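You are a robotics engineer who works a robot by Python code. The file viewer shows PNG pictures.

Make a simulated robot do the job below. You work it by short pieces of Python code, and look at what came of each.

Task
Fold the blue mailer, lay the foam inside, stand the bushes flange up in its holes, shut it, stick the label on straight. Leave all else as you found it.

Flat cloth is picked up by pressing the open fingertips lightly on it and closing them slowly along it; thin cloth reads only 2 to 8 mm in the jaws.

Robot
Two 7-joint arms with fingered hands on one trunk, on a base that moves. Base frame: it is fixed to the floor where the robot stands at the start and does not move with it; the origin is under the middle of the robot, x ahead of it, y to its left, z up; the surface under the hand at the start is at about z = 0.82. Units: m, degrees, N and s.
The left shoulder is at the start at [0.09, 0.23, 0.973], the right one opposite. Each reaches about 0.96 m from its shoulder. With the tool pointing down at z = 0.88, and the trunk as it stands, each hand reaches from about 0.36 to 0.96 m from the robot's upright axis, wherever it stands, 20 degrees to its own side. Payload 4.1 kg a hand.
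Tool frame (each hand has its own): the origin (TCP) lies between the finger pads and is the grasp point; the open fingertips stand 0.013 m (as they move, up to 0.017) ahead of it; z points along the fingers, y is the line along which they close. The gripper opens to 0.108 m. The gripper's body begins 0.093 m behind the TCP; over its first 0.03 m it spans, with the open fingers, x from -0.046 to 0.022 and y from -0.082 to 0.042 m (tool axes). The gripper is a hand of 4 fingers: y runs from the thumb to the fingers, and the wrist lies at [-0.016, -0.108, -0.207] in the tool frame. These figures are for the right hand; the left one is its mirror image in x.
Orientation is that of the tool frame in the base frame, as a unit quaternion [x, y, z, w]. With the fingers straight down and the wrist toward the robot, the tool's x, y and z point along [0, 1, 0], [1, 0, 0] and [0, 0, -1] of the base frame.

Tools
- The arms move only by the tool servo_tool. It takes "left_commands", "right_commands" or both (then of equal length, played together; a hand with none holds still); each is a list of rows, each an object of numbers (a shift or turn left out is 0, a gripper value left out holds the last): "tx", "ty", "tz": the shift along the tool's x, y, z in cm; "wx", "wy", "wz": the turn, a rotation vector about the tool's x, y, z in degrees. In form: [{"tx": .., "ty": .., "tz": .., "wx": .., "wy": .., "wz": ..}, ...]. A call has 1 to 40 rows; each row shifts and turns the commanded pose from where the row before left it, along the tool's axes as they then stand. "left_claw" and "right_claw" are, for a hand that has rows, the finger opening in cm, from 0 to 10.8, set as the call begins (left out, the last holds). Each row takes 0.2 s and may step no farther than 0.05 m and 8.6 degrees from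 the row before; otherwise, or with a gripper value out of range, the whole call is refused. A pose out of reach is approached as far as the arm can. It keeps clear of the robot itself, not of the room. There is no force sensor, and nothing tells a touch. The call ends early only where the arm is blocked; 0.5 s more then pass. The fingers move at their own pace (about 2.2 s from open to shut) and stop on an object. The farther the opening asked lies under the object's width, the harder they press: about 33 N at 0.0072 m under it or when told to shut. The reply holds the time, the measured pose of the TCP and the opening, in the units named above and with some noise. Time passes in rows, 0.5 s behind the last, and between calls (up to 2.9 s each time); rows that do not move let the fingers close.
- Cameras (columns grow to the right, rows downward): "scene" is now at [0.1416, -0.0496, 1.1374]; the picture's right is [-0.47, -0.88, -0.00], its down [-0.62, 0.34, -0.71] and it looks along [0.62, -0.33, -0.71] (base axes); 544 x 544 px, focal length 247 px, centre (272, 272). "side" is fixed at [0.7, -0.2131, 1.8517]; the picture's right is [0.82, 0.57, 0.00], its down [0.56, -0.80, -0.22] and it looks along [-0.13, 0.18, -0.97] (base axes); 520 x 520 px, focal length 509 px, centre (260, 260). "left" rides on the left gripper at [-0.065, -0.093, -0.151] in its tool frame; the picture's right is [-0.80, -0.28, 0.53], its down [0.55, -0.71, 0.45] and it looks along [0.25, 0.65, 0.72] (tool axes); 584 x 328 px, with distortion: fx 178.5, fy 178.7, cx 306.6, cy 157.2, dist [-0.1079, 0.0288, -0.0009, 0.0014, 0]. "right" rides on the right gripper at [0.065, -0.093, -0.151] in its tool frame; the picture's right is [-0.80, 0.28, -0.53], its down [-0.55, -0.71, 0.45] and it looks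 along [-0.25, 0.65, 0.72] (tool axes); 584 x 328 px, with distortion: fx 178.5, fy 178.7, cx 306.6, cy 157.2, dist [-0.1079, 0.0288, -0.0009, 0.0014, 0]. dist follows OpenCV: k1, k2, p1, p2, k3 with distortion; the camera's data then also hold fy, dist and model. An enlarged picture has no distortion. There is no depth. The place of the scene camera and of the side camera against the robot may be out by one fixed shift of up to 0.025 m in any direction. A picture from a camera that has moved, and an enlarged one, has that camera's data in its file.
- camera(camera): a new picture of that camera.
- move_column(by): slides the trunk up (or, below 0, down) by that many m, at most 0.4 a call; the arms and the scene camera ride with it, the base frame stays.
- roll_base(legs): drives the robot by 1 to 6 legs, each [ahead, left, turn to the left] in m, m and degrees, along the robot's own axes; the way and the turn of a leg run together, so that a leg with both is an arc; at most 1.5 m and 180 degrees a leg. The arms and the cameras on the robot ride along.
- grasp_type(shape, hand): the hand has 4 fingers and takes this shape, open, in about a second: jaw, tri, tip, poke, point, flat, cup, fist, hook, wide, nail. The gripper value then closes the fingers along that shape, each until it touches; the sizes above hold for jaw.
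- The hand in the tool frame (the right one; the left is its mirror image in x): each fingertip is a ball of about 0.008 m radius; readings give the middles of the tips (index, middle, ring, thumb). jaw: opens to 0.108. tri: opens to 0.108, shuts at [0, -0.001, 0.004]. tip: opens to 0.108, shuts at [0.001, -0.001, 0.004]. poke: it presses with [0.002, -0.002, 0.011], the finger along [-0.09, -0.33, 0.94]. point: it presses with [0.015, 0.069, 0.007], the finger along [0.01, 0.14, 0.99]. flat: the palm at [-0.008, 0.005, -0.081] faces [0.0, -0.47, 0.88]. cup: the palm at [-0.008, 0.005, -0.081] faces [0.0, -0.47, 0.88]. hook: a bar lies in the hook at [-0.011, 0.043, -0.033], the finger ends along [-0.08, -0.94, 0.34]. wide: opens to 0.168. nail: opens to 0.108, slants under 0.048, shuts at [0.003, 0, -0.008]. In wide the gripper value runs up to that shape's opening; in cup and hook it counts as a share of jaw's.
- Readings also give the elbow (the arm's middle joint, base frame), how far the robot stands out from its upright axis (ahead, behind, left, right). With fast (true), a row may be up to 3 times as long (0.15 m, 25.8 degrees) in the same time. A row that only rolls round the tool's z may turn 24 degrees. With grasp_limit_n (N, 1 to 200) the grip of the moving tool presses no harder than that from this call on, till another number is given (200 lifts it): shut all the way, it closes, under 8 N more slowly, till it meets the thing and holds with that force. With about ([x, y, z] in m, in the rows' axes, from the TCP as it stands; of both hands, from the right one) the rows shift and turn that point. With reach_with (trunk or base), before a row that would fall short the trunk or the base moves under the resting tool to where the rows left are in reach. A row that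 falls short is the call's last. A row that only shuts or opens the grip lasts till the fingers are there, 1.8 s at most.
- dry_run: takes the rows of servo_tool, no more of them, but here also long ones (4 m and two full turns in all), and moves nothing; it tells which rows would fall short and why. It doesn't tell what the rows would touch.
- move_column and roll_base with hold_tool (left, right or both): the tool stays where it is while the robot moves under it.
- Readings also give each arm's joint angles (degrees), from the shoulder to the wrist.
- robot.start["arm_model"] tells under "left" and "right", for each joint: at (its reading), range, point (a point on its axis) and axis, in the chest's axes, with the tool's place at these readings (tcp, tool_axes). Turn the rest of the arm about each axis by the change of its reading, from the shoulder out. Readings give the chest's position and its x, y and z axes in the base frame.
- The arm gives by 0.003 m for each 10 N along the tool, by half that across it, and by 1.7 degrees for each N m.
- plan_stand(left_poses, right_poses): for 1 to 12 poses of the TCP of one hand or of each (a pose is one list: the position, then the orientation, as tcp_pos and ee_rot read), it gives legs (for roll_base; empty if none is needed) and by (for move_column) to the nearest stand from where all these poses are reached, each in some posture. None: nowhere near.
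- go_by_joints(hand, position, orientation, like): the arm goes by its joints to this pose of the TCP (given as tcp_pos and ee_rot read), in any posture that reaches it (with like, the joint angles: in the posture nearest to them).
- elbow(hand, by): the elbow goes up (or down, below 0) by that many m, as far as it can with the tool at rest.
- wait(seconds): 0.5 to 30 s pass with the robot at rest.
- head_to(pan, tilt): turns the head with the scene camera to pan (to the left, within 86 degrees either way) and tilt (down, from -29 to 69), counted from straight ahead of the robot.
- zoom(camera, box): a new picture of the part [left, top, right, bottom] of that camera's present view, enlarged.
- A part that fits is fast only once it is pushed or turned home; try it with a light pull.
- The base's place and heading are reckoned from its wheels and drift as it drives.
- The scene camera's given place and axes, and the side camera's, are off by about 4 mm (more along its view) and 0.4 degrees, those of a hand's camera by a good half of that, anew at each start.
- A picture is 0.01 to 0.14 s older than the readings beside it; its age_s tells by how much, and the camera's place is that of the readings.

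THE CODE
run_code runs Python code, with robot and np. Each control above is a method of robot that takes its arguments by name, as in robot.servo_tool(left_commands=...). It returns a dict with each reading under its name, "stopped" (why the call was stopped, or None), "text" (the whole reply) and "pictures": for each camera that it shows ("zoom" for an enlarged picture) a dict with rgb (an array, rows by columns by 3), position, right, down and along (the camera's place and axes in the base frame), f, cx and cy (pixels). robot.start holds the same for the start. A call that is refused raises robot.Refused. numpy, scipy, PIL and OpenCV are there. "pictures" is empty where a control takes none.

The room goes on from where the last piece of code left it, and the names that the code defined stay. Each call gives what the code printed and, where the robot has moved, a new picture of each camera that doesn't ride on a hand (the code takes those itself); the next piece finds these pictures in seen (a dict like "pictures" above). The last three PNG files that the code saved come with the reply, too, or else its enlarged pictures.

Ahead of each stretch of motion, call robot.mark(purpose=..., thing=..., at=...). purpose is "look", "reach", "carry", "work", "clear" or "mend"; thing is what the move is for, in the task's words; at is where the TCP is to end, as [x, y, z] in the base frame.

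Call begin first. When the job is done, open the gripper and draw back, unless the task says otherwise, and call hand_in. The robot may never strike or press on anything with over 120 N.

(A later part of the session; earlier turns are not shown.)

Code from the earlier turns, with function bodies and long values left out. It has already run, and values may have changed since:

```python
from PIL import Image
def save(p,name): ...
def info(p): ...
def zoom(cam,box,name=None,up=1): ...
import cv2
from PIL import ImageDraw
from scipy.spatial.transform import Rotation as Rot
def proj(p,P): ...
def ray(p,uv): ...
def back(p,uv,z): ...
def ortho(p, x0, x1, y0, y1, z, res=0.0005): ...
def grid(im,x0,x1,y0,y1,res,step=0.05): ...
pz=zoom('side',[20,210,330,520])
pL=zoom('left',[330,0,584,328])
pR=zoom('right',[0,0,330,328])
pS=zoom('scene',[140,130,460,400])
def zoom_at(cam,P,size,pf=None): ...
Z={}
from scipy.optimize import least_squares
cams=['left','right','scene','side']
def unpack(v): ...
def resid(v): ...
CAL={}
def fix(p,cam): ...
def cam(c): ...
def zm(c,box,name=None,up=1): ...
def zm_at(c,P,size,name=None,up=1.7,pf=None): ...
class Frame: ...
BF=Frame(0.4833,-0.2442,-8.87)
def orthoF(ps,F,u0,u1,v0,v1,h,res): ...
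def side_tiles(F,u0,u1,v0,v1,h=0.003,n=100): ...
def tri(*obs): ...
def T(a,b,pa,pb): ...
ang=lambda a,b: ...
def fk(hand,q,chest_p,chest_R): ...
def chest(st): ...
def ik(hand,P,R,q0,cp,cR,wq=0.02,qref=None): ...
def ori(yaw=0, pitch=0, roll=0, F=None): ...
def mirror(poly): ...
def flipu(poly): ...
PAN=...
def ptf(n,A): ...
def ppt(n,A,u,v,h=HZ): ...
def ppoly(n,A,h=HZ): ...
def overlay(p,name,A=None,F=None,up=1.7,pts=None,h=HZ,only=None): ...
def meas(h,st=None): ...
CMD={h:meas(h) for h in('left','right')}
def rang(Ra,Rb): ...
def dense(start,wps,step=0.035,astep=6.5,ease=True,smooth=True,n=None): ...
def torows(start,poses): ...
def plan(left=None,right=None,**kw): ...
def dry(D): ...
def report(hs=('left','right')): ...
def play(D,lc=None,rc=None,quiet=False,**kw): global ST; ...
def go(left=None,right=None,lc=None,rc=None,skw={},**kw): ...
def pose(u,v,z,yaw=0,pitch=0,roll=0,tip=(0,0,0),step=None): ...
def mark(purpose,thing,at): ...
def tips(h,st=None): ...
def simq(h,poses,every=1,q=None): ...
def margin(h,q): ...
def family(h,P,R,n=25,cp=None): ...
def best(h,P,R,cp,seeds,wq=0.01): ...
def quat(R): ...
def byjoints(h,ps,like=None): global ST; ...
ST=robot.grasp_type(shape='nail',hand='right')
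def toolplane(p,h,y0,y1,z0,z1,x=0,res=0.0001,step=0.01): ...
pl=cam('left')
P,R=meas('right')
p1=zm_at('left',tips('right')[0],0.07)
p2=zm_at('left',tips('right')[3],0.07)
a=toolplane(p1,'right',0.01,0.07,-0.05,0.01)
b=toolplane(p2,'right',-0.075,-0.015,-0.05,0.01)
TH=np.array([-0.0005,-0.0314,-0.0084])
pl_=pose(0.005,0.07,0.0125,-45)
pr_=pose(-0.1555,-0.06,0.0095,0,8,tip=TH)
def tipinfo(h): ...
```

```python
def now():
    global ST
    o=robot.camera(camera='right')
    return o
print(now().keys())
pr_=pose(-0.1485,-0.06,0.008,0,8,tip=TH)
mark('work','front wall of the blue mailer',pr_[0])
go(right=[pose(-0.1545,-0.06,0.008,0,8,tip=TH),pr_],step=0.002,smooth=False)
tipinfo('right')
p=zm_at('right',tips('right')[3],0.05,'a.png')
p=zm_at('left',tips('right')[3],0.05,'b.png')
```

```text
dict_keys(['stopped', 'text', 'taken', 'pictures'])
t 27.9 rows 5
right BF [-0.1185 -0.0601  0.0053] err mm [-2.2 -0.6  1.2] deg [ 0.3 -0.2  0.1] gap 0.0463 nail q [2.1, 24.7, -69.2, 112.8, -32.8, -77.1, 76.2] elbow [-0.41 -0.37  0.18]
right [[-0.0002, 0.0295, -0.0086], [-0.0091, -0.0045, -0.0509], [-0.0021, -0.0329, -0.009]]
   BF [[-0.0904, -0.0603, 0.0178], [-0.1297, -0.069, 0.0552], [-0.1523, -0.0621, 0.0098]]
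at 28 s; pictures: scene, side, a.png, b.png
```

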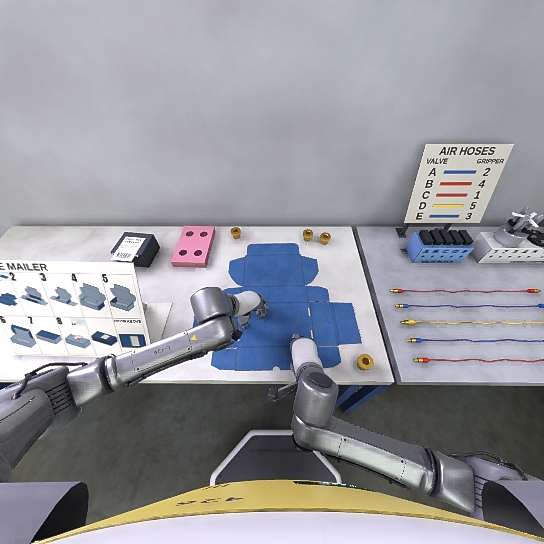

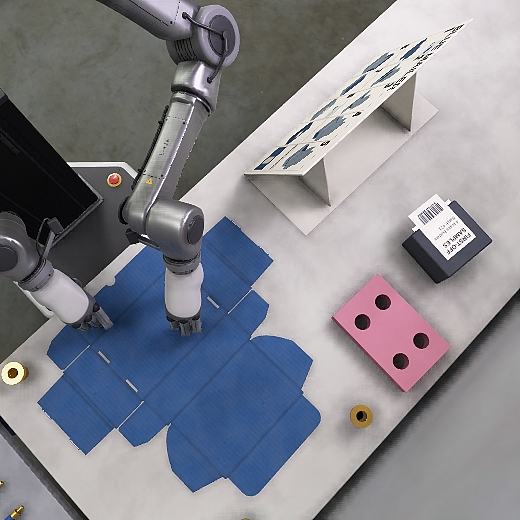

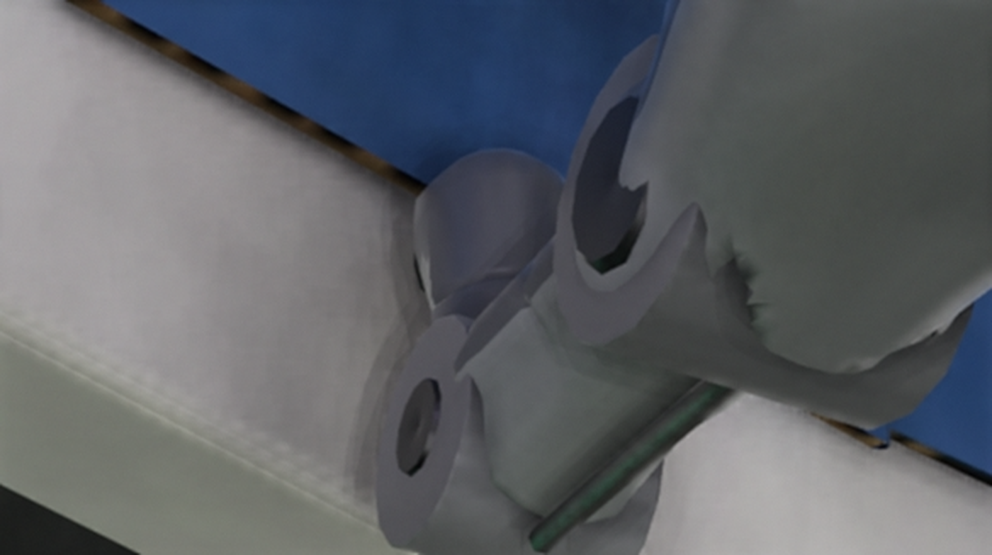

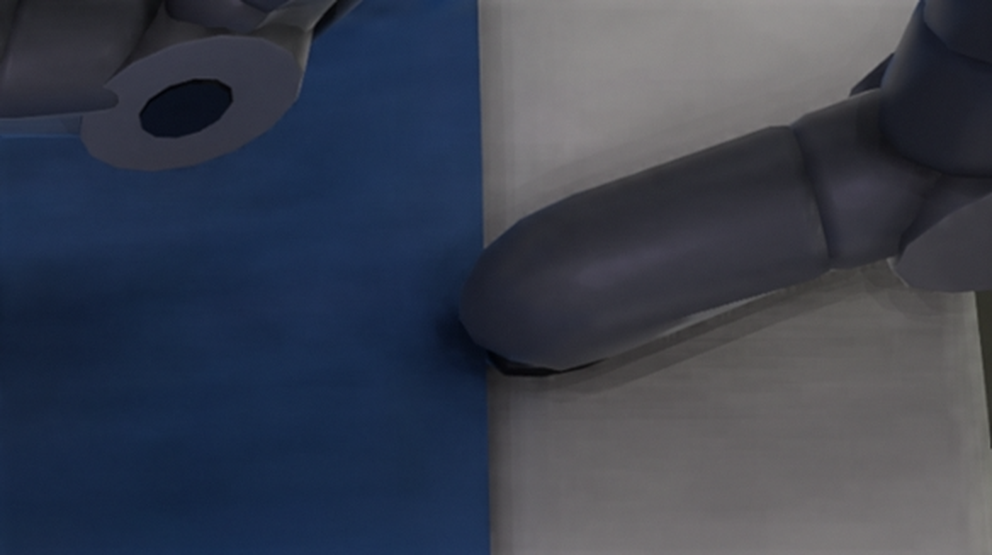

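```python
from scipy.ndimage import map_coordinates, gaussian_filter
def blue(p):
    im=np.asarray(p['rgb']).astype(float); s=im.sum(-1)+1
    return gaussian_filter((im[...,2]-im[...,0])/s,0.7)
def fit_flat(ps,F,names,A={},it=3,rad=0.006,verbose=True):
    """fit x,y,yaw of the blank on free outer edges (blue inside, table outside)"""
    F=Frame(F.o[0],F.o[1],F.deg); Bs=[blue(p) for p in ps]; Gs=[np.asarray(p['rgb']).astype(float).mean(-1) for p in ps]
    for k in range(it):
        rows=[];rhs=[]
        for n in names:
            poly=ppoly(n,A,0.003); c=poly.mean(0)
            for a,b in zip(poly,np.roll(poly,-1,0)):
                L=np.linalg.norm(b-a)
                if L<0.015: continue
                t=(b-a)/L; nn=np.array([t[1],-t[0],0]); nn*=np.sign(nn@(a-c))
                for s in np.arange(0.005,L-0.004,0.005):
                    X=a+t*s; off=np.linspace(-rad,rad,49)
                    for p,B,G in zip(ps,Bs,Gs):
                        uv=proj(p,F.w(X+off[:,None]*nn))-0.5
                        if uv.min()<1 or uv[:,0].max()>B.shape[1]-2 or uv[:,1].max()>B.shape[0]-2: continue
                        v=map_coordinates(B,[uv[:,1],uv[:,0]],order=1); g=map_coordinates(G,[uv[:,1],uv[:,0]],order=1)
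                        if v[:5].mean()>0.2 and abs(v[-5:].mean())<0.03 and g[-5:].mean()>140:
                            th=0.4*v[:5].mean(); i=np.argmax(v<th); d=off[i-1]+(v[i-1]-th)/(v[i-1]-v[i])*(off[1]-off[0])
                            rows.append([nn[0],nn[1],X[0]*nn[1]-X[1]*nn[0],1]); rhs.append(d)
        rows=np.array(rows);rhs=np.array(rhs); w=np.ones(len(rhs))
        for j in range(5):
            x=np.linalg.lstsq(np.vstack([rows*w[:,None],[0,0,0,2]]),np.append(rhs*w,0),rcond=None)[0]; e=rows@x-rhs; w=1/(1+(e/0.0007)**2)
        o=F.w([x[0],x[1],0]); F=Frame(o[0],o[1],F.deg+np.degrees(x[2]))
    if verbose: print('fit',F.o,round(F.deg,2),'n',len(rhs),'mad mm',np.median(abs(e))*1000,'vs BF',BF.l(F.o),round(F.deg-BF.deg,2))
    return F
BF0=BF
T0=side_tiles(BF,-0.17,0.38,-0.28,0.28,n=200)
F1=fit_flat(T0,BF,list(PAN),rad=0.01)
p=zm_at('left',tips('right')[3]+[0.004,0,-0.008],0.02,'b.png')
p=zm_at('side',BF.w([-0.1,-0.1,0]),0.3); overlay(p,'a.png',{},F1,h=0.003,up=2)
```

```text
fit [ 0.4855 -0.2449  0.82  ] -8.33 n 315 mad mm 0.13103462609532382 vs BF [ 0.0022 -0.0003  0.    ] 0.54
at 28 s; pictures: b.png, a.png
```

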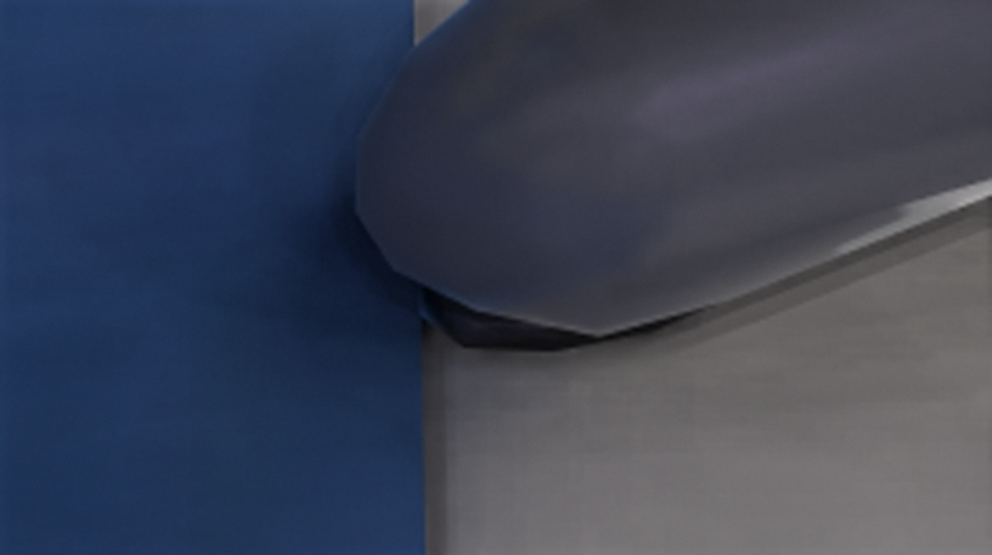

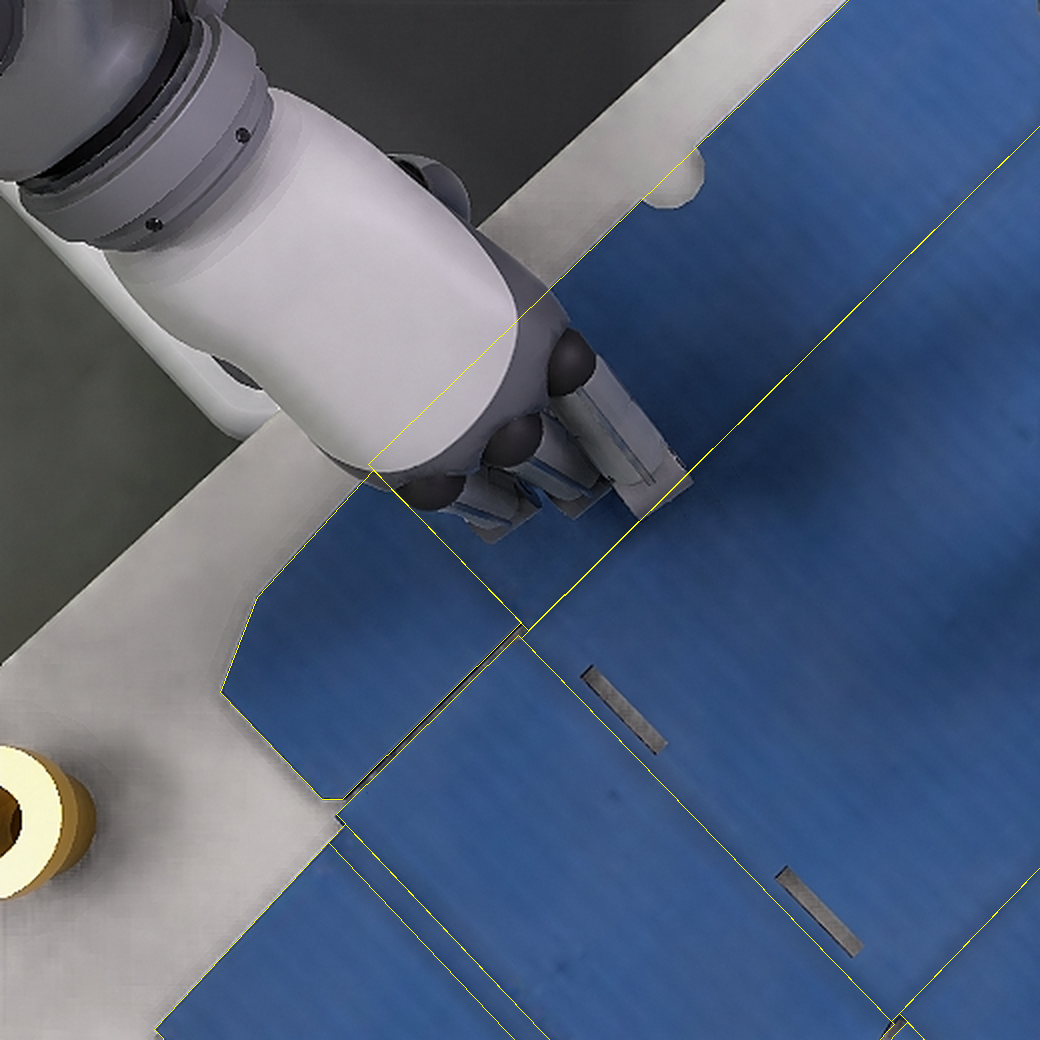

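```python
L=0.069
def arc_front(th,dr=0):
    a=np.radians(th); return (-0.1485+L*(1-np.cos(a))+dr*np.cos(a), -0.06, 0.008+L*np.sin(a)-dr*np.sin(a))
W=[pose(*arc_front(t,0.0005),0,8,tip=TH) for t in(3,8,15,25)]
mark('work','front wall of the blue mailer',W[-1][0])
go(right=W,step=0.005)
tipinfo('right')
p=zm_at('right',tips('right')[3],0.09,'a.png')
p=zm_at('left',tips('right')[3],0.09,'b.png')
```

```text
t 29.8 rows 7
right BF [-0.1092 -0.0603  0.0332] err mm [ 0.1 -0.8  0.2] deg [ 0.2 -0.3  0.1] gap 0.0438 nail q [3.4, 24.7, -68.4, 116.9, -30.9, -80.9, 73.4] elbow [-0.4  -0.37  0.19]
right [[-0.0002, 0.0295, -0.0086], [-0.0091, -0.0045, -0.0509], [-0.0006, -0.0292, -0.0091]]
   BF [[-0.0811, -0.0604, 0.0457], [-0.1206, -0.0691, 0.0831], [-0.1394, -0.0608, 0.0383]]
at 30 s; pictures: scene, side, a.png, b.png
```

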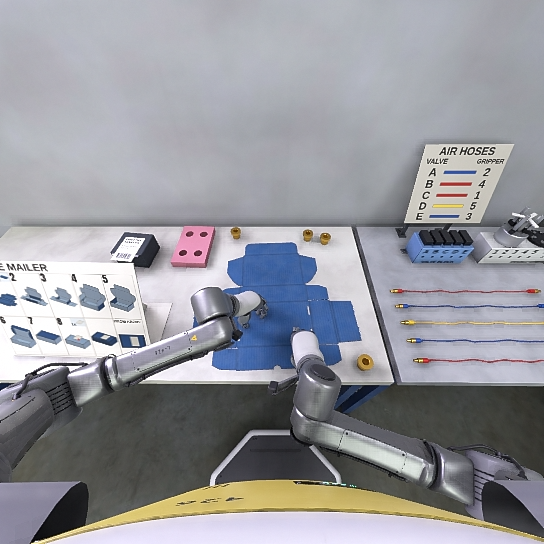

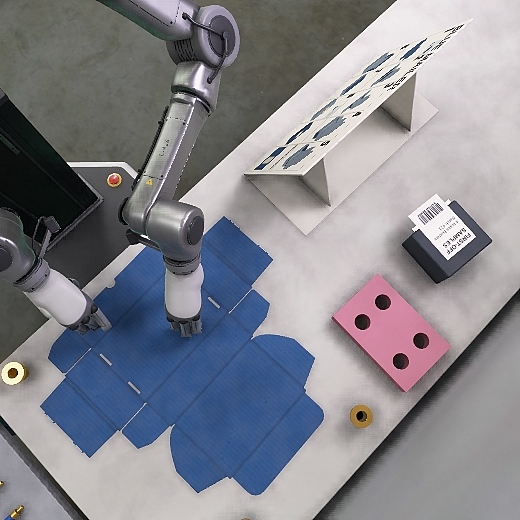

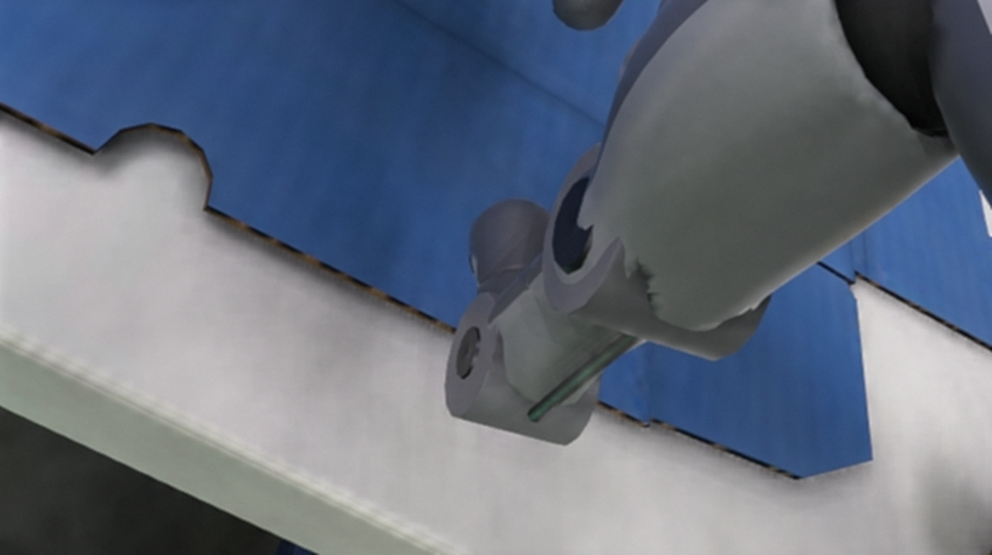

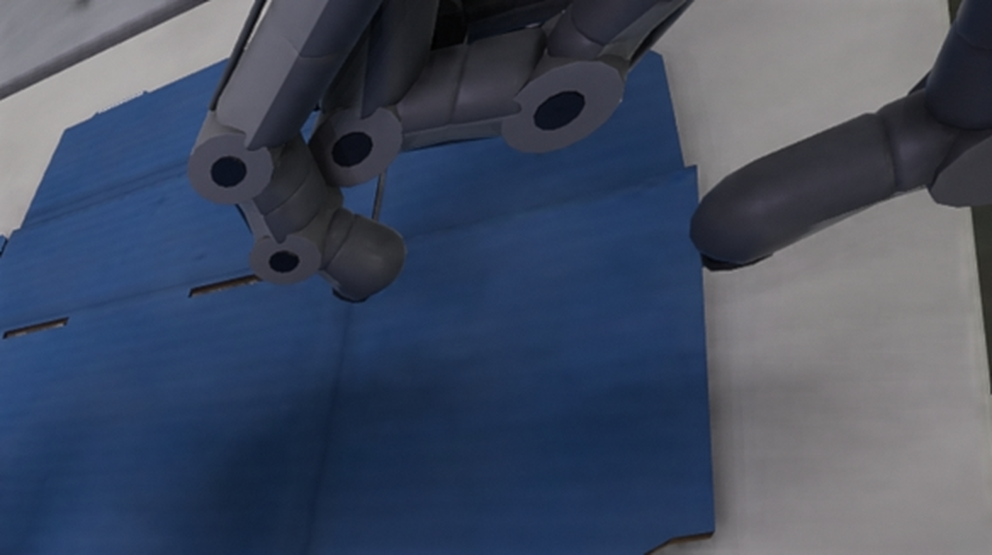

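```python
T0=side_tiles(BF,-0.17,0.38,-0.28,0.28,n=200)
Fs=fit_flat(T0,F1,list(PAN),rad=0.015,it=4); Fs=fit_flat(T0,Fs,list(PAN),rad=0.005)
pc=zm('scene',[190,230,380,385]); Fc=fit_flat([pc],Fs,list(PAN),rad=0.007)
pl=[zm('left',[290,0,584,165]),zm('left',[290,150,584,328]),zm('left',[150,0,440,165])]; Fl=fit_flat(pl,Fs,list(PAN),rad=0.006)
pr=[zm('right',[0,0,290,165]),zm('right',[0,150,290,328]),zm('right',[150,0,440,165]),zm('right',[150,150,440,328])]; Fr=fit_flat(pr,Fs,list(PAN),rad=0.006)
overlay(cam('left'),'a.png',{},Fs,h=0.003,up=2); overlay(cam('right'),'b.png',{},Fs,h=0.003,up=2)
```

```text
fit [ 0.4889 -0.2455  0.82  ] -7.08 n 321 mad mm 0.17809212189807772 vs BF [ 0.0058 -0.0004  0.    ] 1.79
fit [ 0.489  -0.2455  0.82  ] -7.07 n 298 mad mm 0.12725455346958672 vs BF [ 0.0059 -0.0004  0.    ] 1.8
fit [ 0.4875 -0.2459  0.82  ] -7.03 n 252 mad mm 0.23740642094984205 vs BF [ 0.0044 -0.001   0.    ] 1.84
fit [ 0.487  -0.2457  0.82  ] -6.86 n 142 mad mm 0.27342726481132784 vs BF [ 0.0039 -0.0009  0.    ] 2.01
fit [ 0.4902 -0.2436  0.82  ] -6.99 n 167 mad mm 0.31147676573564903 vs BF [0.0067 0.0016 0.    ] 1.88
at 30 s; pictures: a.png, b.png
```

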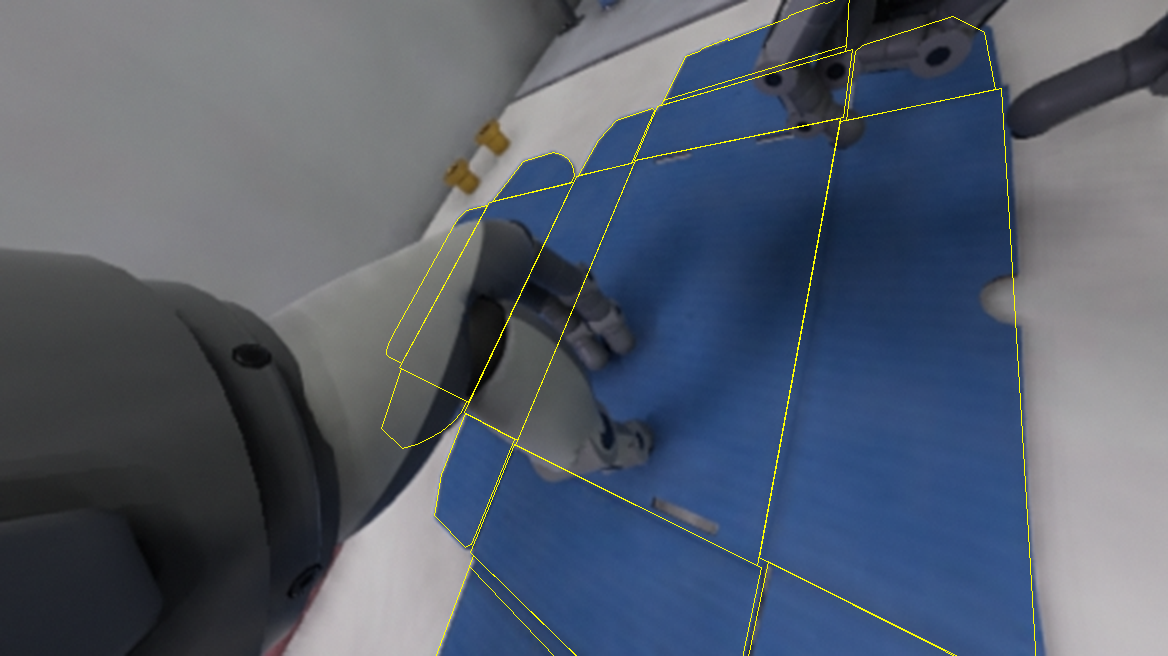

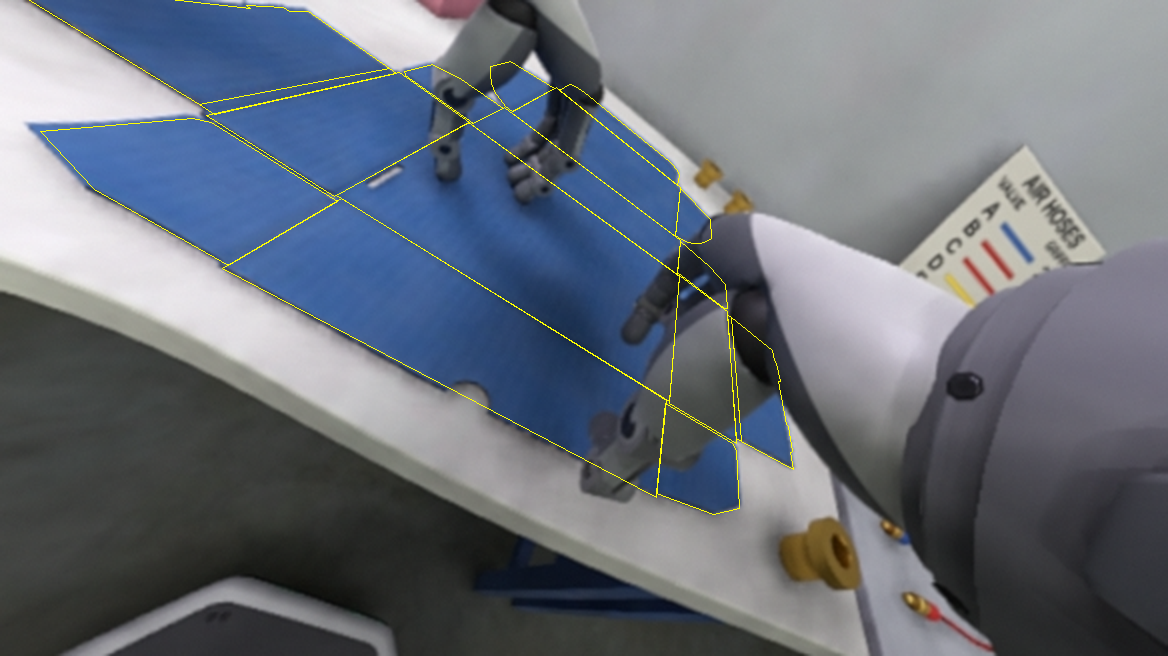

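```python
BF=Frame(0.4880,-0.2452,-7.0)
X=BF.w([-0.1455,-0.0,0.003])
for c,n in(('left','a.png'),('right','b.png'),('scene','c.png')):
    p=zm_at(c,X,0.07); overlay(p,n,{},h=0.003,up=1.7); globals()['q_'+c]=p
```

```text
at 30 s; pictures: a.png, b.png, c.png
```

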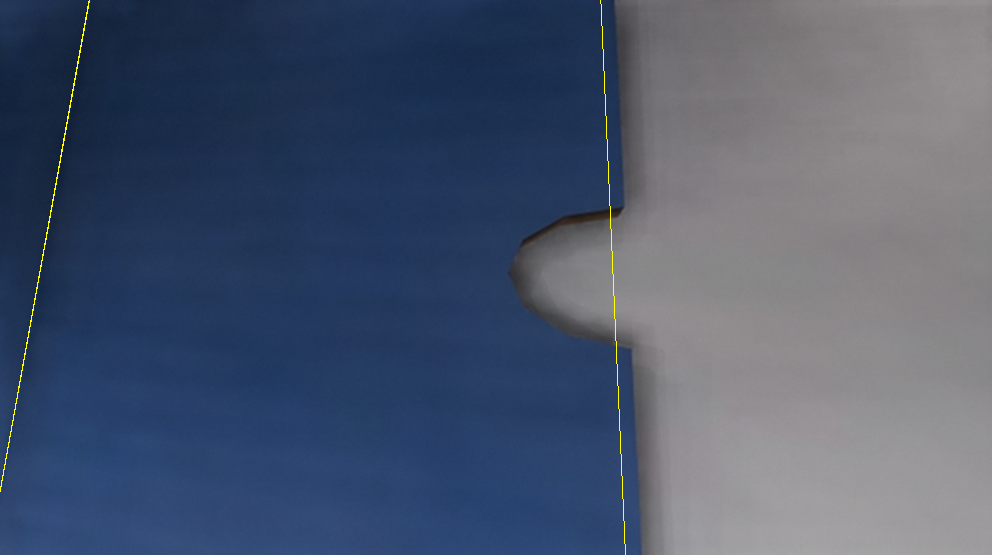

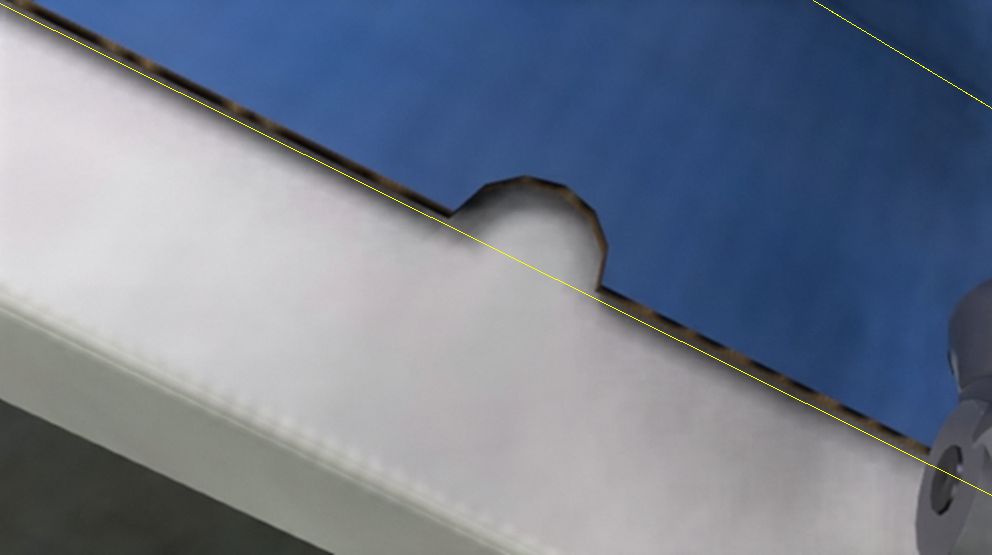

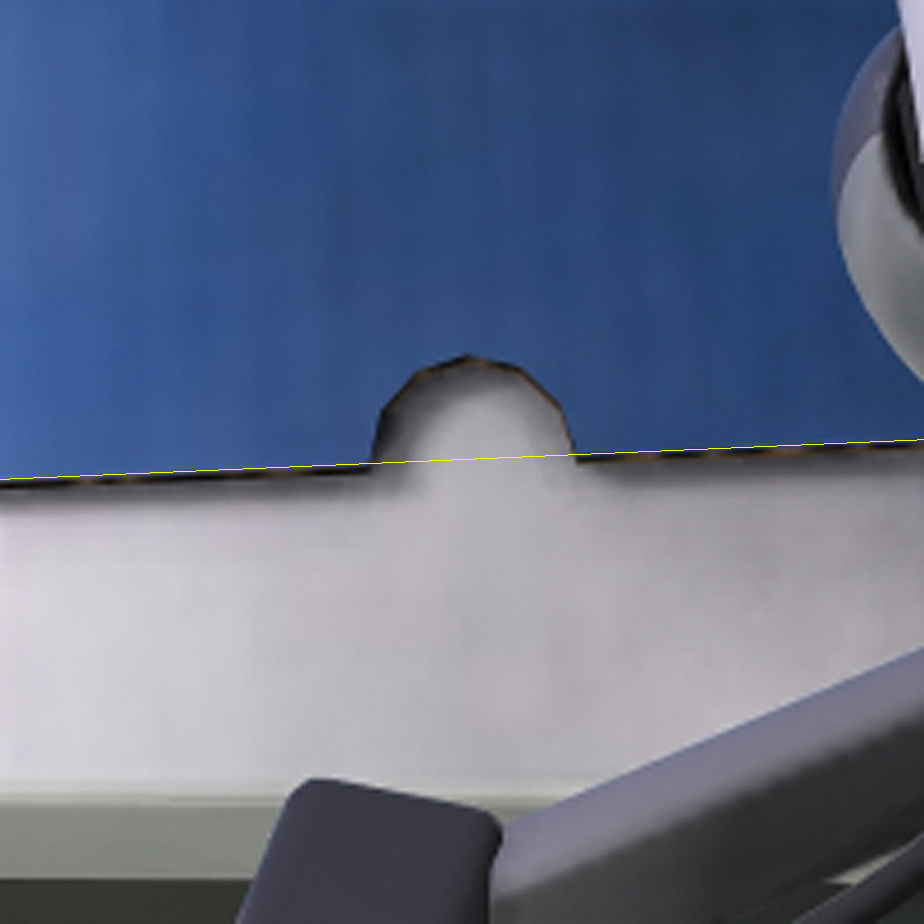

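```python
k=1/1.7
for nm,a,b,c in(('R',(623,207),(601,286),(577,456)),('L',(632,349),(450,212),(368,465))):
    X,e=tri((q_left,np.array(a)*k),(q_right,np.array(b)*k),(q_scene,np.array(c)*k)); print(nm,BF.l(X),e)
    X,e=tri((q_left,np.array(a)*k),(q_right,np.array(b)*k)); print('  hands',BF.l(X),e)
ims=[]
for c in('left','right','side'):
    row=[]
    for u,v in((-0.04,0.1147),(-0.1455,0.0),(-0.1275,0.19),(-0.1455,-0.118)):
        p=zm_at(c,BF.w([u,v,0.003]),0.06)
        im=orthoF(p,BF,u-0.03,u+0.03,v-0.03,v+0.03,0.0025,0.0002)[:300,:300].copy(); im[150,::4]=255; im[::4,150]=255; im[0]=0; im[:,0]=0; row.append(im)
    ims.append(np.hstack(row))
Image.fromarray(np.vstack(ims)).save('a.png')
for c in('left','right'): print(BF.l(cam(c)['position']))
```

```text
R [-0.1458 -0.0105  0.0056] [0.0006 0.001  0.0011]
  hands [-0.1456 -0.0096  0.0067] [0.0004 0.0004]
L [-0.146   0.0116  0.006 ] [0.0005 0.001  0.0012]
  hands [-0.1458  0.0125  0.007 ] [0.0002 0.0002]
[-0.1054  0.0928  0.1683]
[-0.2257  0.0128  0.1705]
at 30 s; pictures: a.png
```

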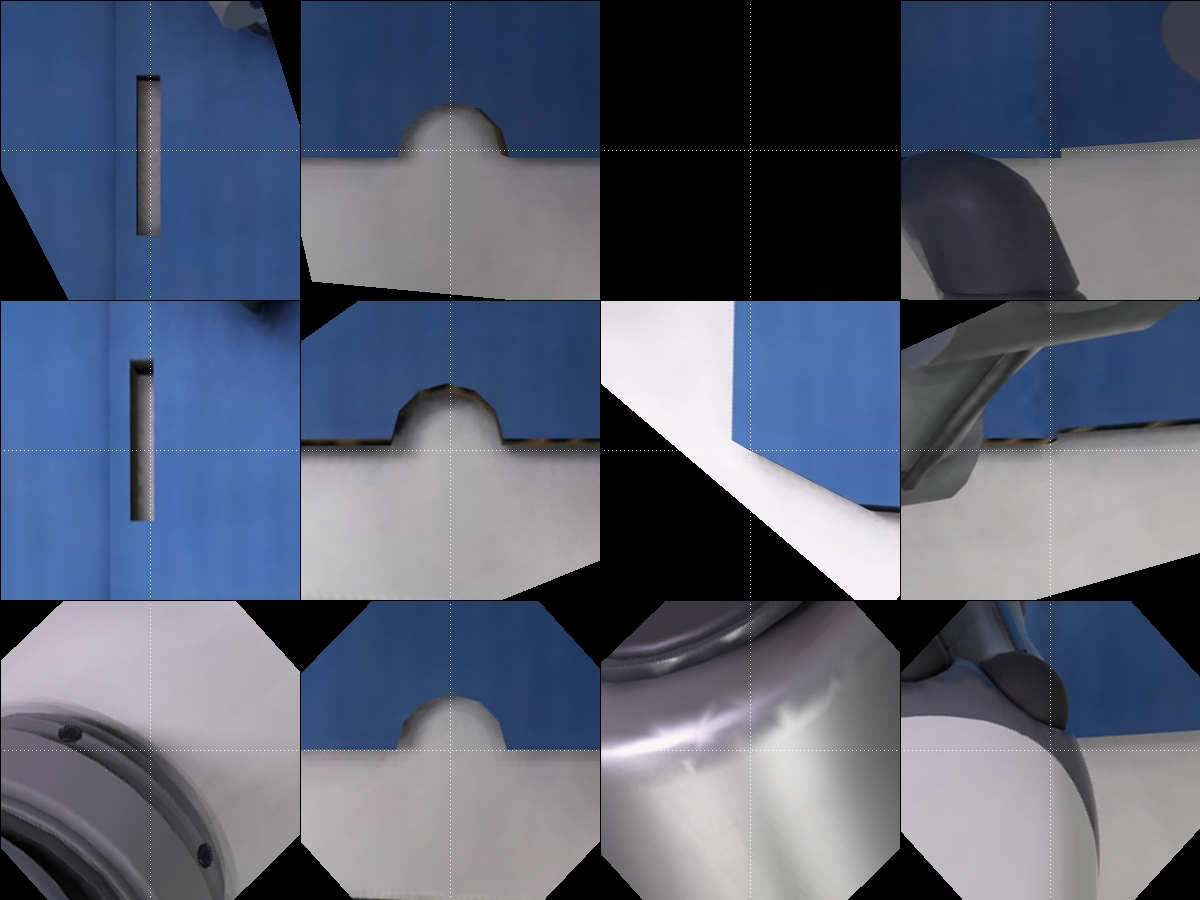

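```python
ZT=0.0027
def edge_meas(p,F,names,A={},rad=0.005,h=ZT,ds=0.006):
    B=blue(p);G=np.asarray(p['rgb']).astype(float).mean(-1); out=[]
    for n in names:
        poly=ppoly(n,A,h); c=poly.mean(0)
        for a,b in zip(poly,np.roll(poly,-1,0)):
            L=np.linalg.norm(b-a)
            if L<0.02: continue
            t=(b-a)/L; nn=np.array([t[1],-t[0],0]); nn*=np.sign(nn@(a-c))
            for s in np.arange(0.005,L-0.004,ds):
                X=a+t*s; off=np.linspace(-rad,rad,61); W=F.w(X+off[:,None]*nn)
                if ((W-p['position'])@p['along']).min()<0.02: continue
                uv=proj(p,W)-0.5
                if uv.min()<3 or uv[:,0].max()>B.shape[1]-4 or uv[:,1].max()>B.shape[0]-4: continue
                v=map_coordinates(B,[uv[:,1],uv[:,0]],order=1); g=map_coordinates(G,[uv[:,1],uv[:,0]],order=1)
                if v[:5].mean()>0.2 and abs(v[-5:].mean())<0.035 and g[-5:].mean()>110:
                    th=0.4*v[:5].mean(); i=np.argmax(v<th); d=off[i-1]+(v[i-1]-th)/(v[i-1]-v[i])*(off[1]-off[0])
                    out.append((proj(p,F.w(X+d*nn))[0],X,nn))
    return out
DATA=[]
def add_data(c,praw,epoch,F,off=np.zeros(3),names=None):
    m=edge_meas(fix(praw,c),F,names or list(PAN))
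    if len(m)>2:
        Rc=np.stack([praw['right'],praw['down'],praw['along']],1)
        dc=ray(praw,np.array([x[0] for x in m]))@Rc
        DATA.append(dict(c=c,e=epoch,o=praw['position'].copy(),Rc=Rc,dc=dc,X=np.array([x[1] for x in m]),n=np.array([x[2] for x in m])))
    return len(m)
n0=[add_data(c,p,0,BF0) for (c,k_),p in Z.items() if p is not None]
n0+=[add_data('left',pL,0,BF0),add_data('right',pR,0,BF0),add_data('scene',pS,0,BF0),add_data('side',pz,0,BF0)]
def grab(epoch,F,cs=cams):
    n=[]
    for c in cs:
        if c in('left','right'): boxes=[[x,y,x+200,y+112] for x in(0,128,256,384) for y in(0,108,216)]
        elif c=='scene': boxes=[[x,y,x+100,y+100] for x in(190,280) for y in(225,290)]
        else: boxes=[[x,y,x+160,y+160] for x in(25,175) for y in(205,350)]
        n.append(sum(add_data(c,zoom(c,b),epoch,F) for b in boxes))
    return n
print(sum(n0),grab(1,BF))
def calib(Fs):
    E=len(Fs)
    def un(v): return {c:(v[6*j:6*j+3],v[6*j+3:6*j+6]) for j,c in enumerate(cams)},v[24:27],v[27:30],v[30],v[31:].reshape(E,3)
    cnt={}
    for d in DATA: cnt[d['c'],d['e']]=cnt.get((d['c'],d['e']),0)+len(d['X'])
    def res(v,parts=False):
        C,sh,od,dz,FF=un(v); R=[];pp={}
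        for d in DATA:
            t,w=C[d['c']]; o=d['o']+d['Rc']@t+(sh if d['c'] in('scene','side') else 0); D=Rot.from_rotvec(w).apply(d['dc'])@d['Rc'].T
            f=FF[d['e']].copy()
            if d['c']=='side' and d['e']>0: f=f+od
            F=Frame(f[0],f[1],np.degrees(f[2])); s=(0.82+ZT+dz-o[2])/D[:,2]; X=F.l(o+D*s[:,None])
            e=((X-d['X'])*d['n']).sum(1)*np.abs(D[:,2]); pp.setdefault((d['c'],d['e']),[]).extend(e)
            R+=list(e/0.0005*np.sqrt(min(1,40/cnt[d['c'],d['e']])))
        if parts: return pp
        for c in cams:
            s=0.55 if c in('left','right') else 1; R+=list(C[c][0]/(0.003*s))+list(C[c][1]/np.radians(0.3*s))
        R+=list(sh/0.012)+list(od/np.array([0.003,0.003,0.005]))+[dz/0.0005]
        return np.array(R)
    v0=np.concatenate([np.concatenate([np.r_[CAL[c]['tc'],CAL[c]['wc']] for c in cams]),CAL['side']['sh'],np.zeros(4),np.array([[F.o[0],F.o[1],np.radians(F.deg)] for F in Fs]).ravel()])
    s=least_squares(res,v0,x_scale=0.001,loss='soft_l1'); C,sh,od,dz,FF=un(s.x)
    for c in cams: print(c,C[c][0]*1000,np.degrees(C[c][1]))
    print('sh',sh,'od',od[:2],np.degrees(od[2]),'dz',dz,'F',FF[:,:2],np.degrees(FF[:,2]))
    print({k:(len(v),round(float(np.median(np.abs(v)))*1000,2)) for k,v in res(s.x,True).items()})
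    return C,sh,od,dz,FF
out=calib([BF0,BF]); Image.new('RGB',(8,8)).save('a.png')
```

```text
3169 [160, 155, 249, 236]
left [-1.3226 -0.0599  1.1308] [0.168  0.1121 0.0914]
right [-2.2031  2.8824 -1.969 ] [-0.1477  0.0567  0.2076]
scene [ 4.4069 -7.5511  0.6306] [-0.1732 -0.147   0.3228]
side [-0.7743 -0.7134 -1.0309] [-0.3096  0.0261 -0.1141]
sh [0.0019 0.0124 0.0048] od [ 0.0001 -0.0011] -0.048930875734143855 dz 0.0001587616924756429 F [[ 0.4818 -0.2437]
 [ 0.4872 -0.2441]] [-9.1247 -7.2043]
{('left', 0): (1310, 0.14), ('right', 0): (641, 0.18), ('scene', 0): (725, 0.18), ('side', 0): (493, 0.11), ('left', 1): (160, 0.12), ('right', 1): (155, 0.25), ('scene', 1): (249, 0.24), ('side', 1): (236, 0.13)}
at 30 s; pictures: a.png
```

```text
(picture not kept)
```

```python
def apply_cal(out):
    global ODO
    C,sh,od,dz,FF=out
    for c in cams: CAL[c]=dict(tc=C[c][0].copy(),wc=C[c][1].copy(),sh=sh.copy() if c in('scene','side') else np.zeros(3))
    f=FF[-1]; Rz=Rot.from_euler('z',-od[2]).as_matrix(); a=np.array([f[0],f[1],0]); ODO=(Rz,a-Rz@(a+[od[0],od[1],0]))
    return Frame(f[0],f[1],np.degrees(f[2]))
BF=apply_cal(out)
def fix(p,cam):
    if p.get('fixed'): return p
    q=dict(p); Rc=np.stack([p['right'],p['down'],p['along']],1); k=CAL[cam]
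    q['position']=p['position']+Rc@k['tc']+k['sh']
    R2=Rc@Rot.from_rotvec(k['wc']).as_matrix()
    if cam=='side': q['position']=ODO[0]@q['position']+ODO[1]; R2=ODO[0]@R2
    q['right'],q['down'],q['along']=R2.T; q['fixed']=True
    return q
print(BF.o,BF.deg,BF.l(CMD['left'][0]))
TH=np.array([-0.0006,-0.0305,-0.0087])
lw=[pose(0.002,0.068,0.028,-50),pose(0.015,0.047,0.03,-80,0.8),pose(0.018,0.043,0.024,-85,0.8)]
rw=[pose(-0.153,-0.052,0.03,0,8,tip=TH),pose(-0.1575,-0.05,0.018,0,8,tip=TH)]
mark('mend','floor of the blue mailer',lw[-1][0])
go(left=lw,right=rw,lc=10.0,step=0.008,astep=5)
lw=[pose(0.018,0.043,0.010,-85,0.8)]; rw=[pose(-0.1565,-0.05,0.0088,0,8,tip=TH)]
go(left=lw,right=rw,step=0.005)
tipinfo('left');tipinfo('right')
p=zm_at('left',tips('right')[3],0.05,'b.png')
```

```text
[ 0.4872 -0.2441  0.82  ] -7.204260033459478 [0.0032 0.0692 0.0125]
t 32.3 rows 10
left BF [0.0185 0.0434 0.0254] err mm [0.5 0.4 1.4] deg [-0.2 -0.1 -0. ] gap 0.0997 jaw q [43.4, 39.9, -74.6, 102.5, 63.1, -40.0, -16.8] elbow [-0.15  0.43  0.33]
right BF [-0.1249 -0.0491  0.0135] err mm [ 1.1  0.3 -0.1] deg [0.1 0.1 0.1] gap 0.0438 nail q [2.0, 24.7, -69.8, 114.3, -32.9, -77.2, 74.9] elbow [-0.42 -0.36  0.18]
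t 33.5 rows 4
left BF [0.0191 0.0422 0.0127] err mm [ 1.1 -0.8  2.7] deg [-0.6  0.3 -0.1] gap 0.0989 jaw q [42.8, 39.1, -74.8, 100.8, 63.0, -38.9, -17.7] elbow [-0.15  0.43  0.33]
right BF [-0.124  -0.0499  0.0044] err mm [ 1.1 -0.5 -0. ] deg [0.1 0.1 0.3] gap 0.0438 nail q [2.5, 24.9, -70.3, 112.6, -33.0, -76.2, 76.4] elbow [-0.43 -0.36  0.18]
left [[-0.0075, 0.0587, 0.0033], [0.0101, 0.057, 0.0038], [0.0082, -0.0574, 0.0024]]
   BF [[0.0169, -0.017, 0.0108], [0.0342, -0.0137, 0.0103], [0.0221, 0.1, 0.009]]
right [[-0.0002, 0.0295, -0.0086], [-0.0091, -0.0045, -0.0509], [-0.0006, -0.0292, -0.0091]]
   BF [[-0.096, -0.0502, 0.017], [-0.1355, -0.059, 0.0542], [-0.1542, -0.0503, 0.0094]]
at 34 s; pictures: scene, side, b.png
```

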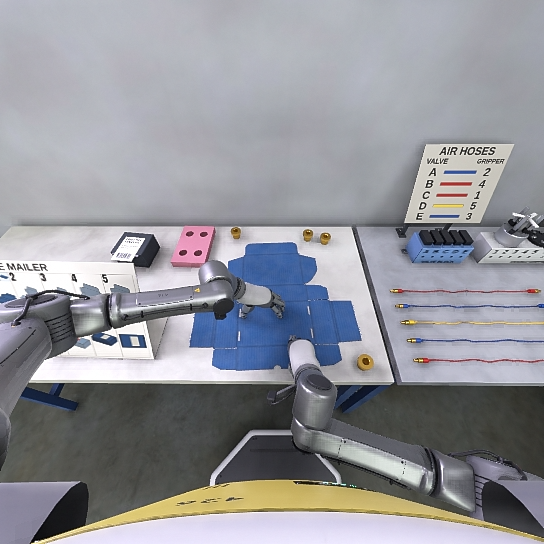

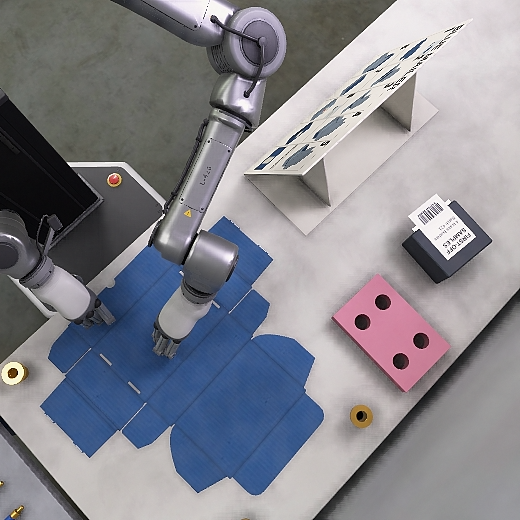

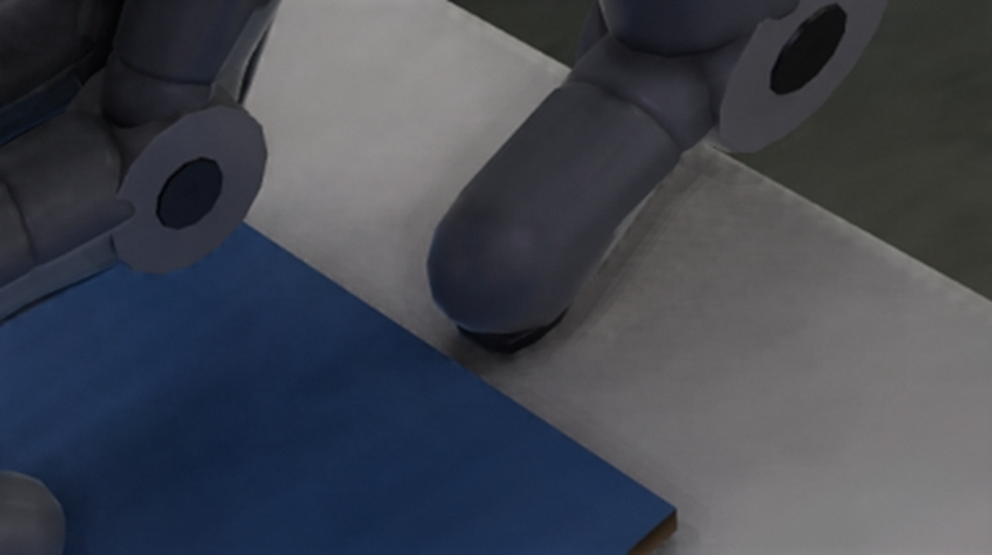

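```python
lw=[pose(0.018,0.043,0.0072,-85,0.8)]; rw=[pose(-0.1555,-0.05,0.007,0,8,tip=TH)]
mark('work','front wall of the blue mailer',pose(-0.1475,-0.05,0.016,0,8,tip=TH)[0])
go(left=lw,right=rw,step=0.003)
go(right=[pose(-0.148,-0.05,0.007,0,8,tip=TH)],step=0.0025)
tipinfo('left');tipinfo('right')
p=zm_at('left',tips('right')[3],0.04,'a.png')
go(right=[pose(-0.1475,-0.05,0.016,0,8,tip=TH)],step=0.003)
tipinfo('right')
p=zm_at('left',tips('right')[3],0.04,'b.png')
p=zm_at('right',tips('right')[3],0.09,'c.png')
```

```text
t 34.0 rows 1
left BF [0.0191 0.042  0.0127] err mm [ 1.1 -1.   5.5] deg [-0.6  0.5 -0.3] gap 0.0989 jaw q [42.7, 39.0, -74.8, 100.7, 62.9, -38.7, -17.8] elbow [-0.15  0.43  0.33]
right BF [-0.1238 -0.0498  0.0031] err mm [ 0.3 -0.4  0.5] deg [ 0.1  0.3 -0. ] gap 0.0438 nail q [2.5, 24.9, -70.3, 112.4, -32.9, -76.0, 76.5] elbow [-0.43 -0.36  0.18]
t 35.4 rows 5
right BF [-0.1183 -0.0482  0.0058] err mm [-1.7  1.2  3.2] deg [ 0.5  0.4 -0. ] gap 0.0463 nail q [3.2, 24.7, -69.6, 112.3, -31.5, -75.9, 75.9] elbow [-0.42 -0.36  0.18]
left [[-0.0075, 0.0587, 0.0033], [0.0095, 0.0566, 0.005], [0.0082, -0.0574, 0.0024]]
   BF [[0.0171, -0.0165, 0.0114], [0.0339, -0.0129, 0.0098], [0.0221, 0.1006, 0.0092]]
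right [[-0.0002, 0.0295, -0.0086], [-0.0091, -0.0045, -0.0509], [-0.0026, -0.0312, -0.0096]]
   BF [[-0.0902, -0.0485, 0.0182], [-0.1294, -0.0577, 0.0556], [-0.1505, -0.0509, 0.0112]]
t 36.9 rows 5
right BF [-0.1176 -0.0498  0.0122] err mm [-1.5 -0.4  0.6] deg [ 0.1  0.3 -0. ] gap 0.0424 nail q [3.2, 24.7, -69.3, 113.4, -31.6, -76.8, 75.0] elbow [-0.42 -0.36  0.18]
right [[-0.0002, 0.0295, -0.0086], [-0.0091, -0.0045, -0.0509], [-0.0008, -0.027, -0.01]]
   BF [[-0.0896, -0.05, 0.0248], [-0.1291, -0.0592, 0.0619], [-0.1457, -0.0506, 0.0184]]
at 37 s; pictures: scene, side, a.png, b.png, c.png
```

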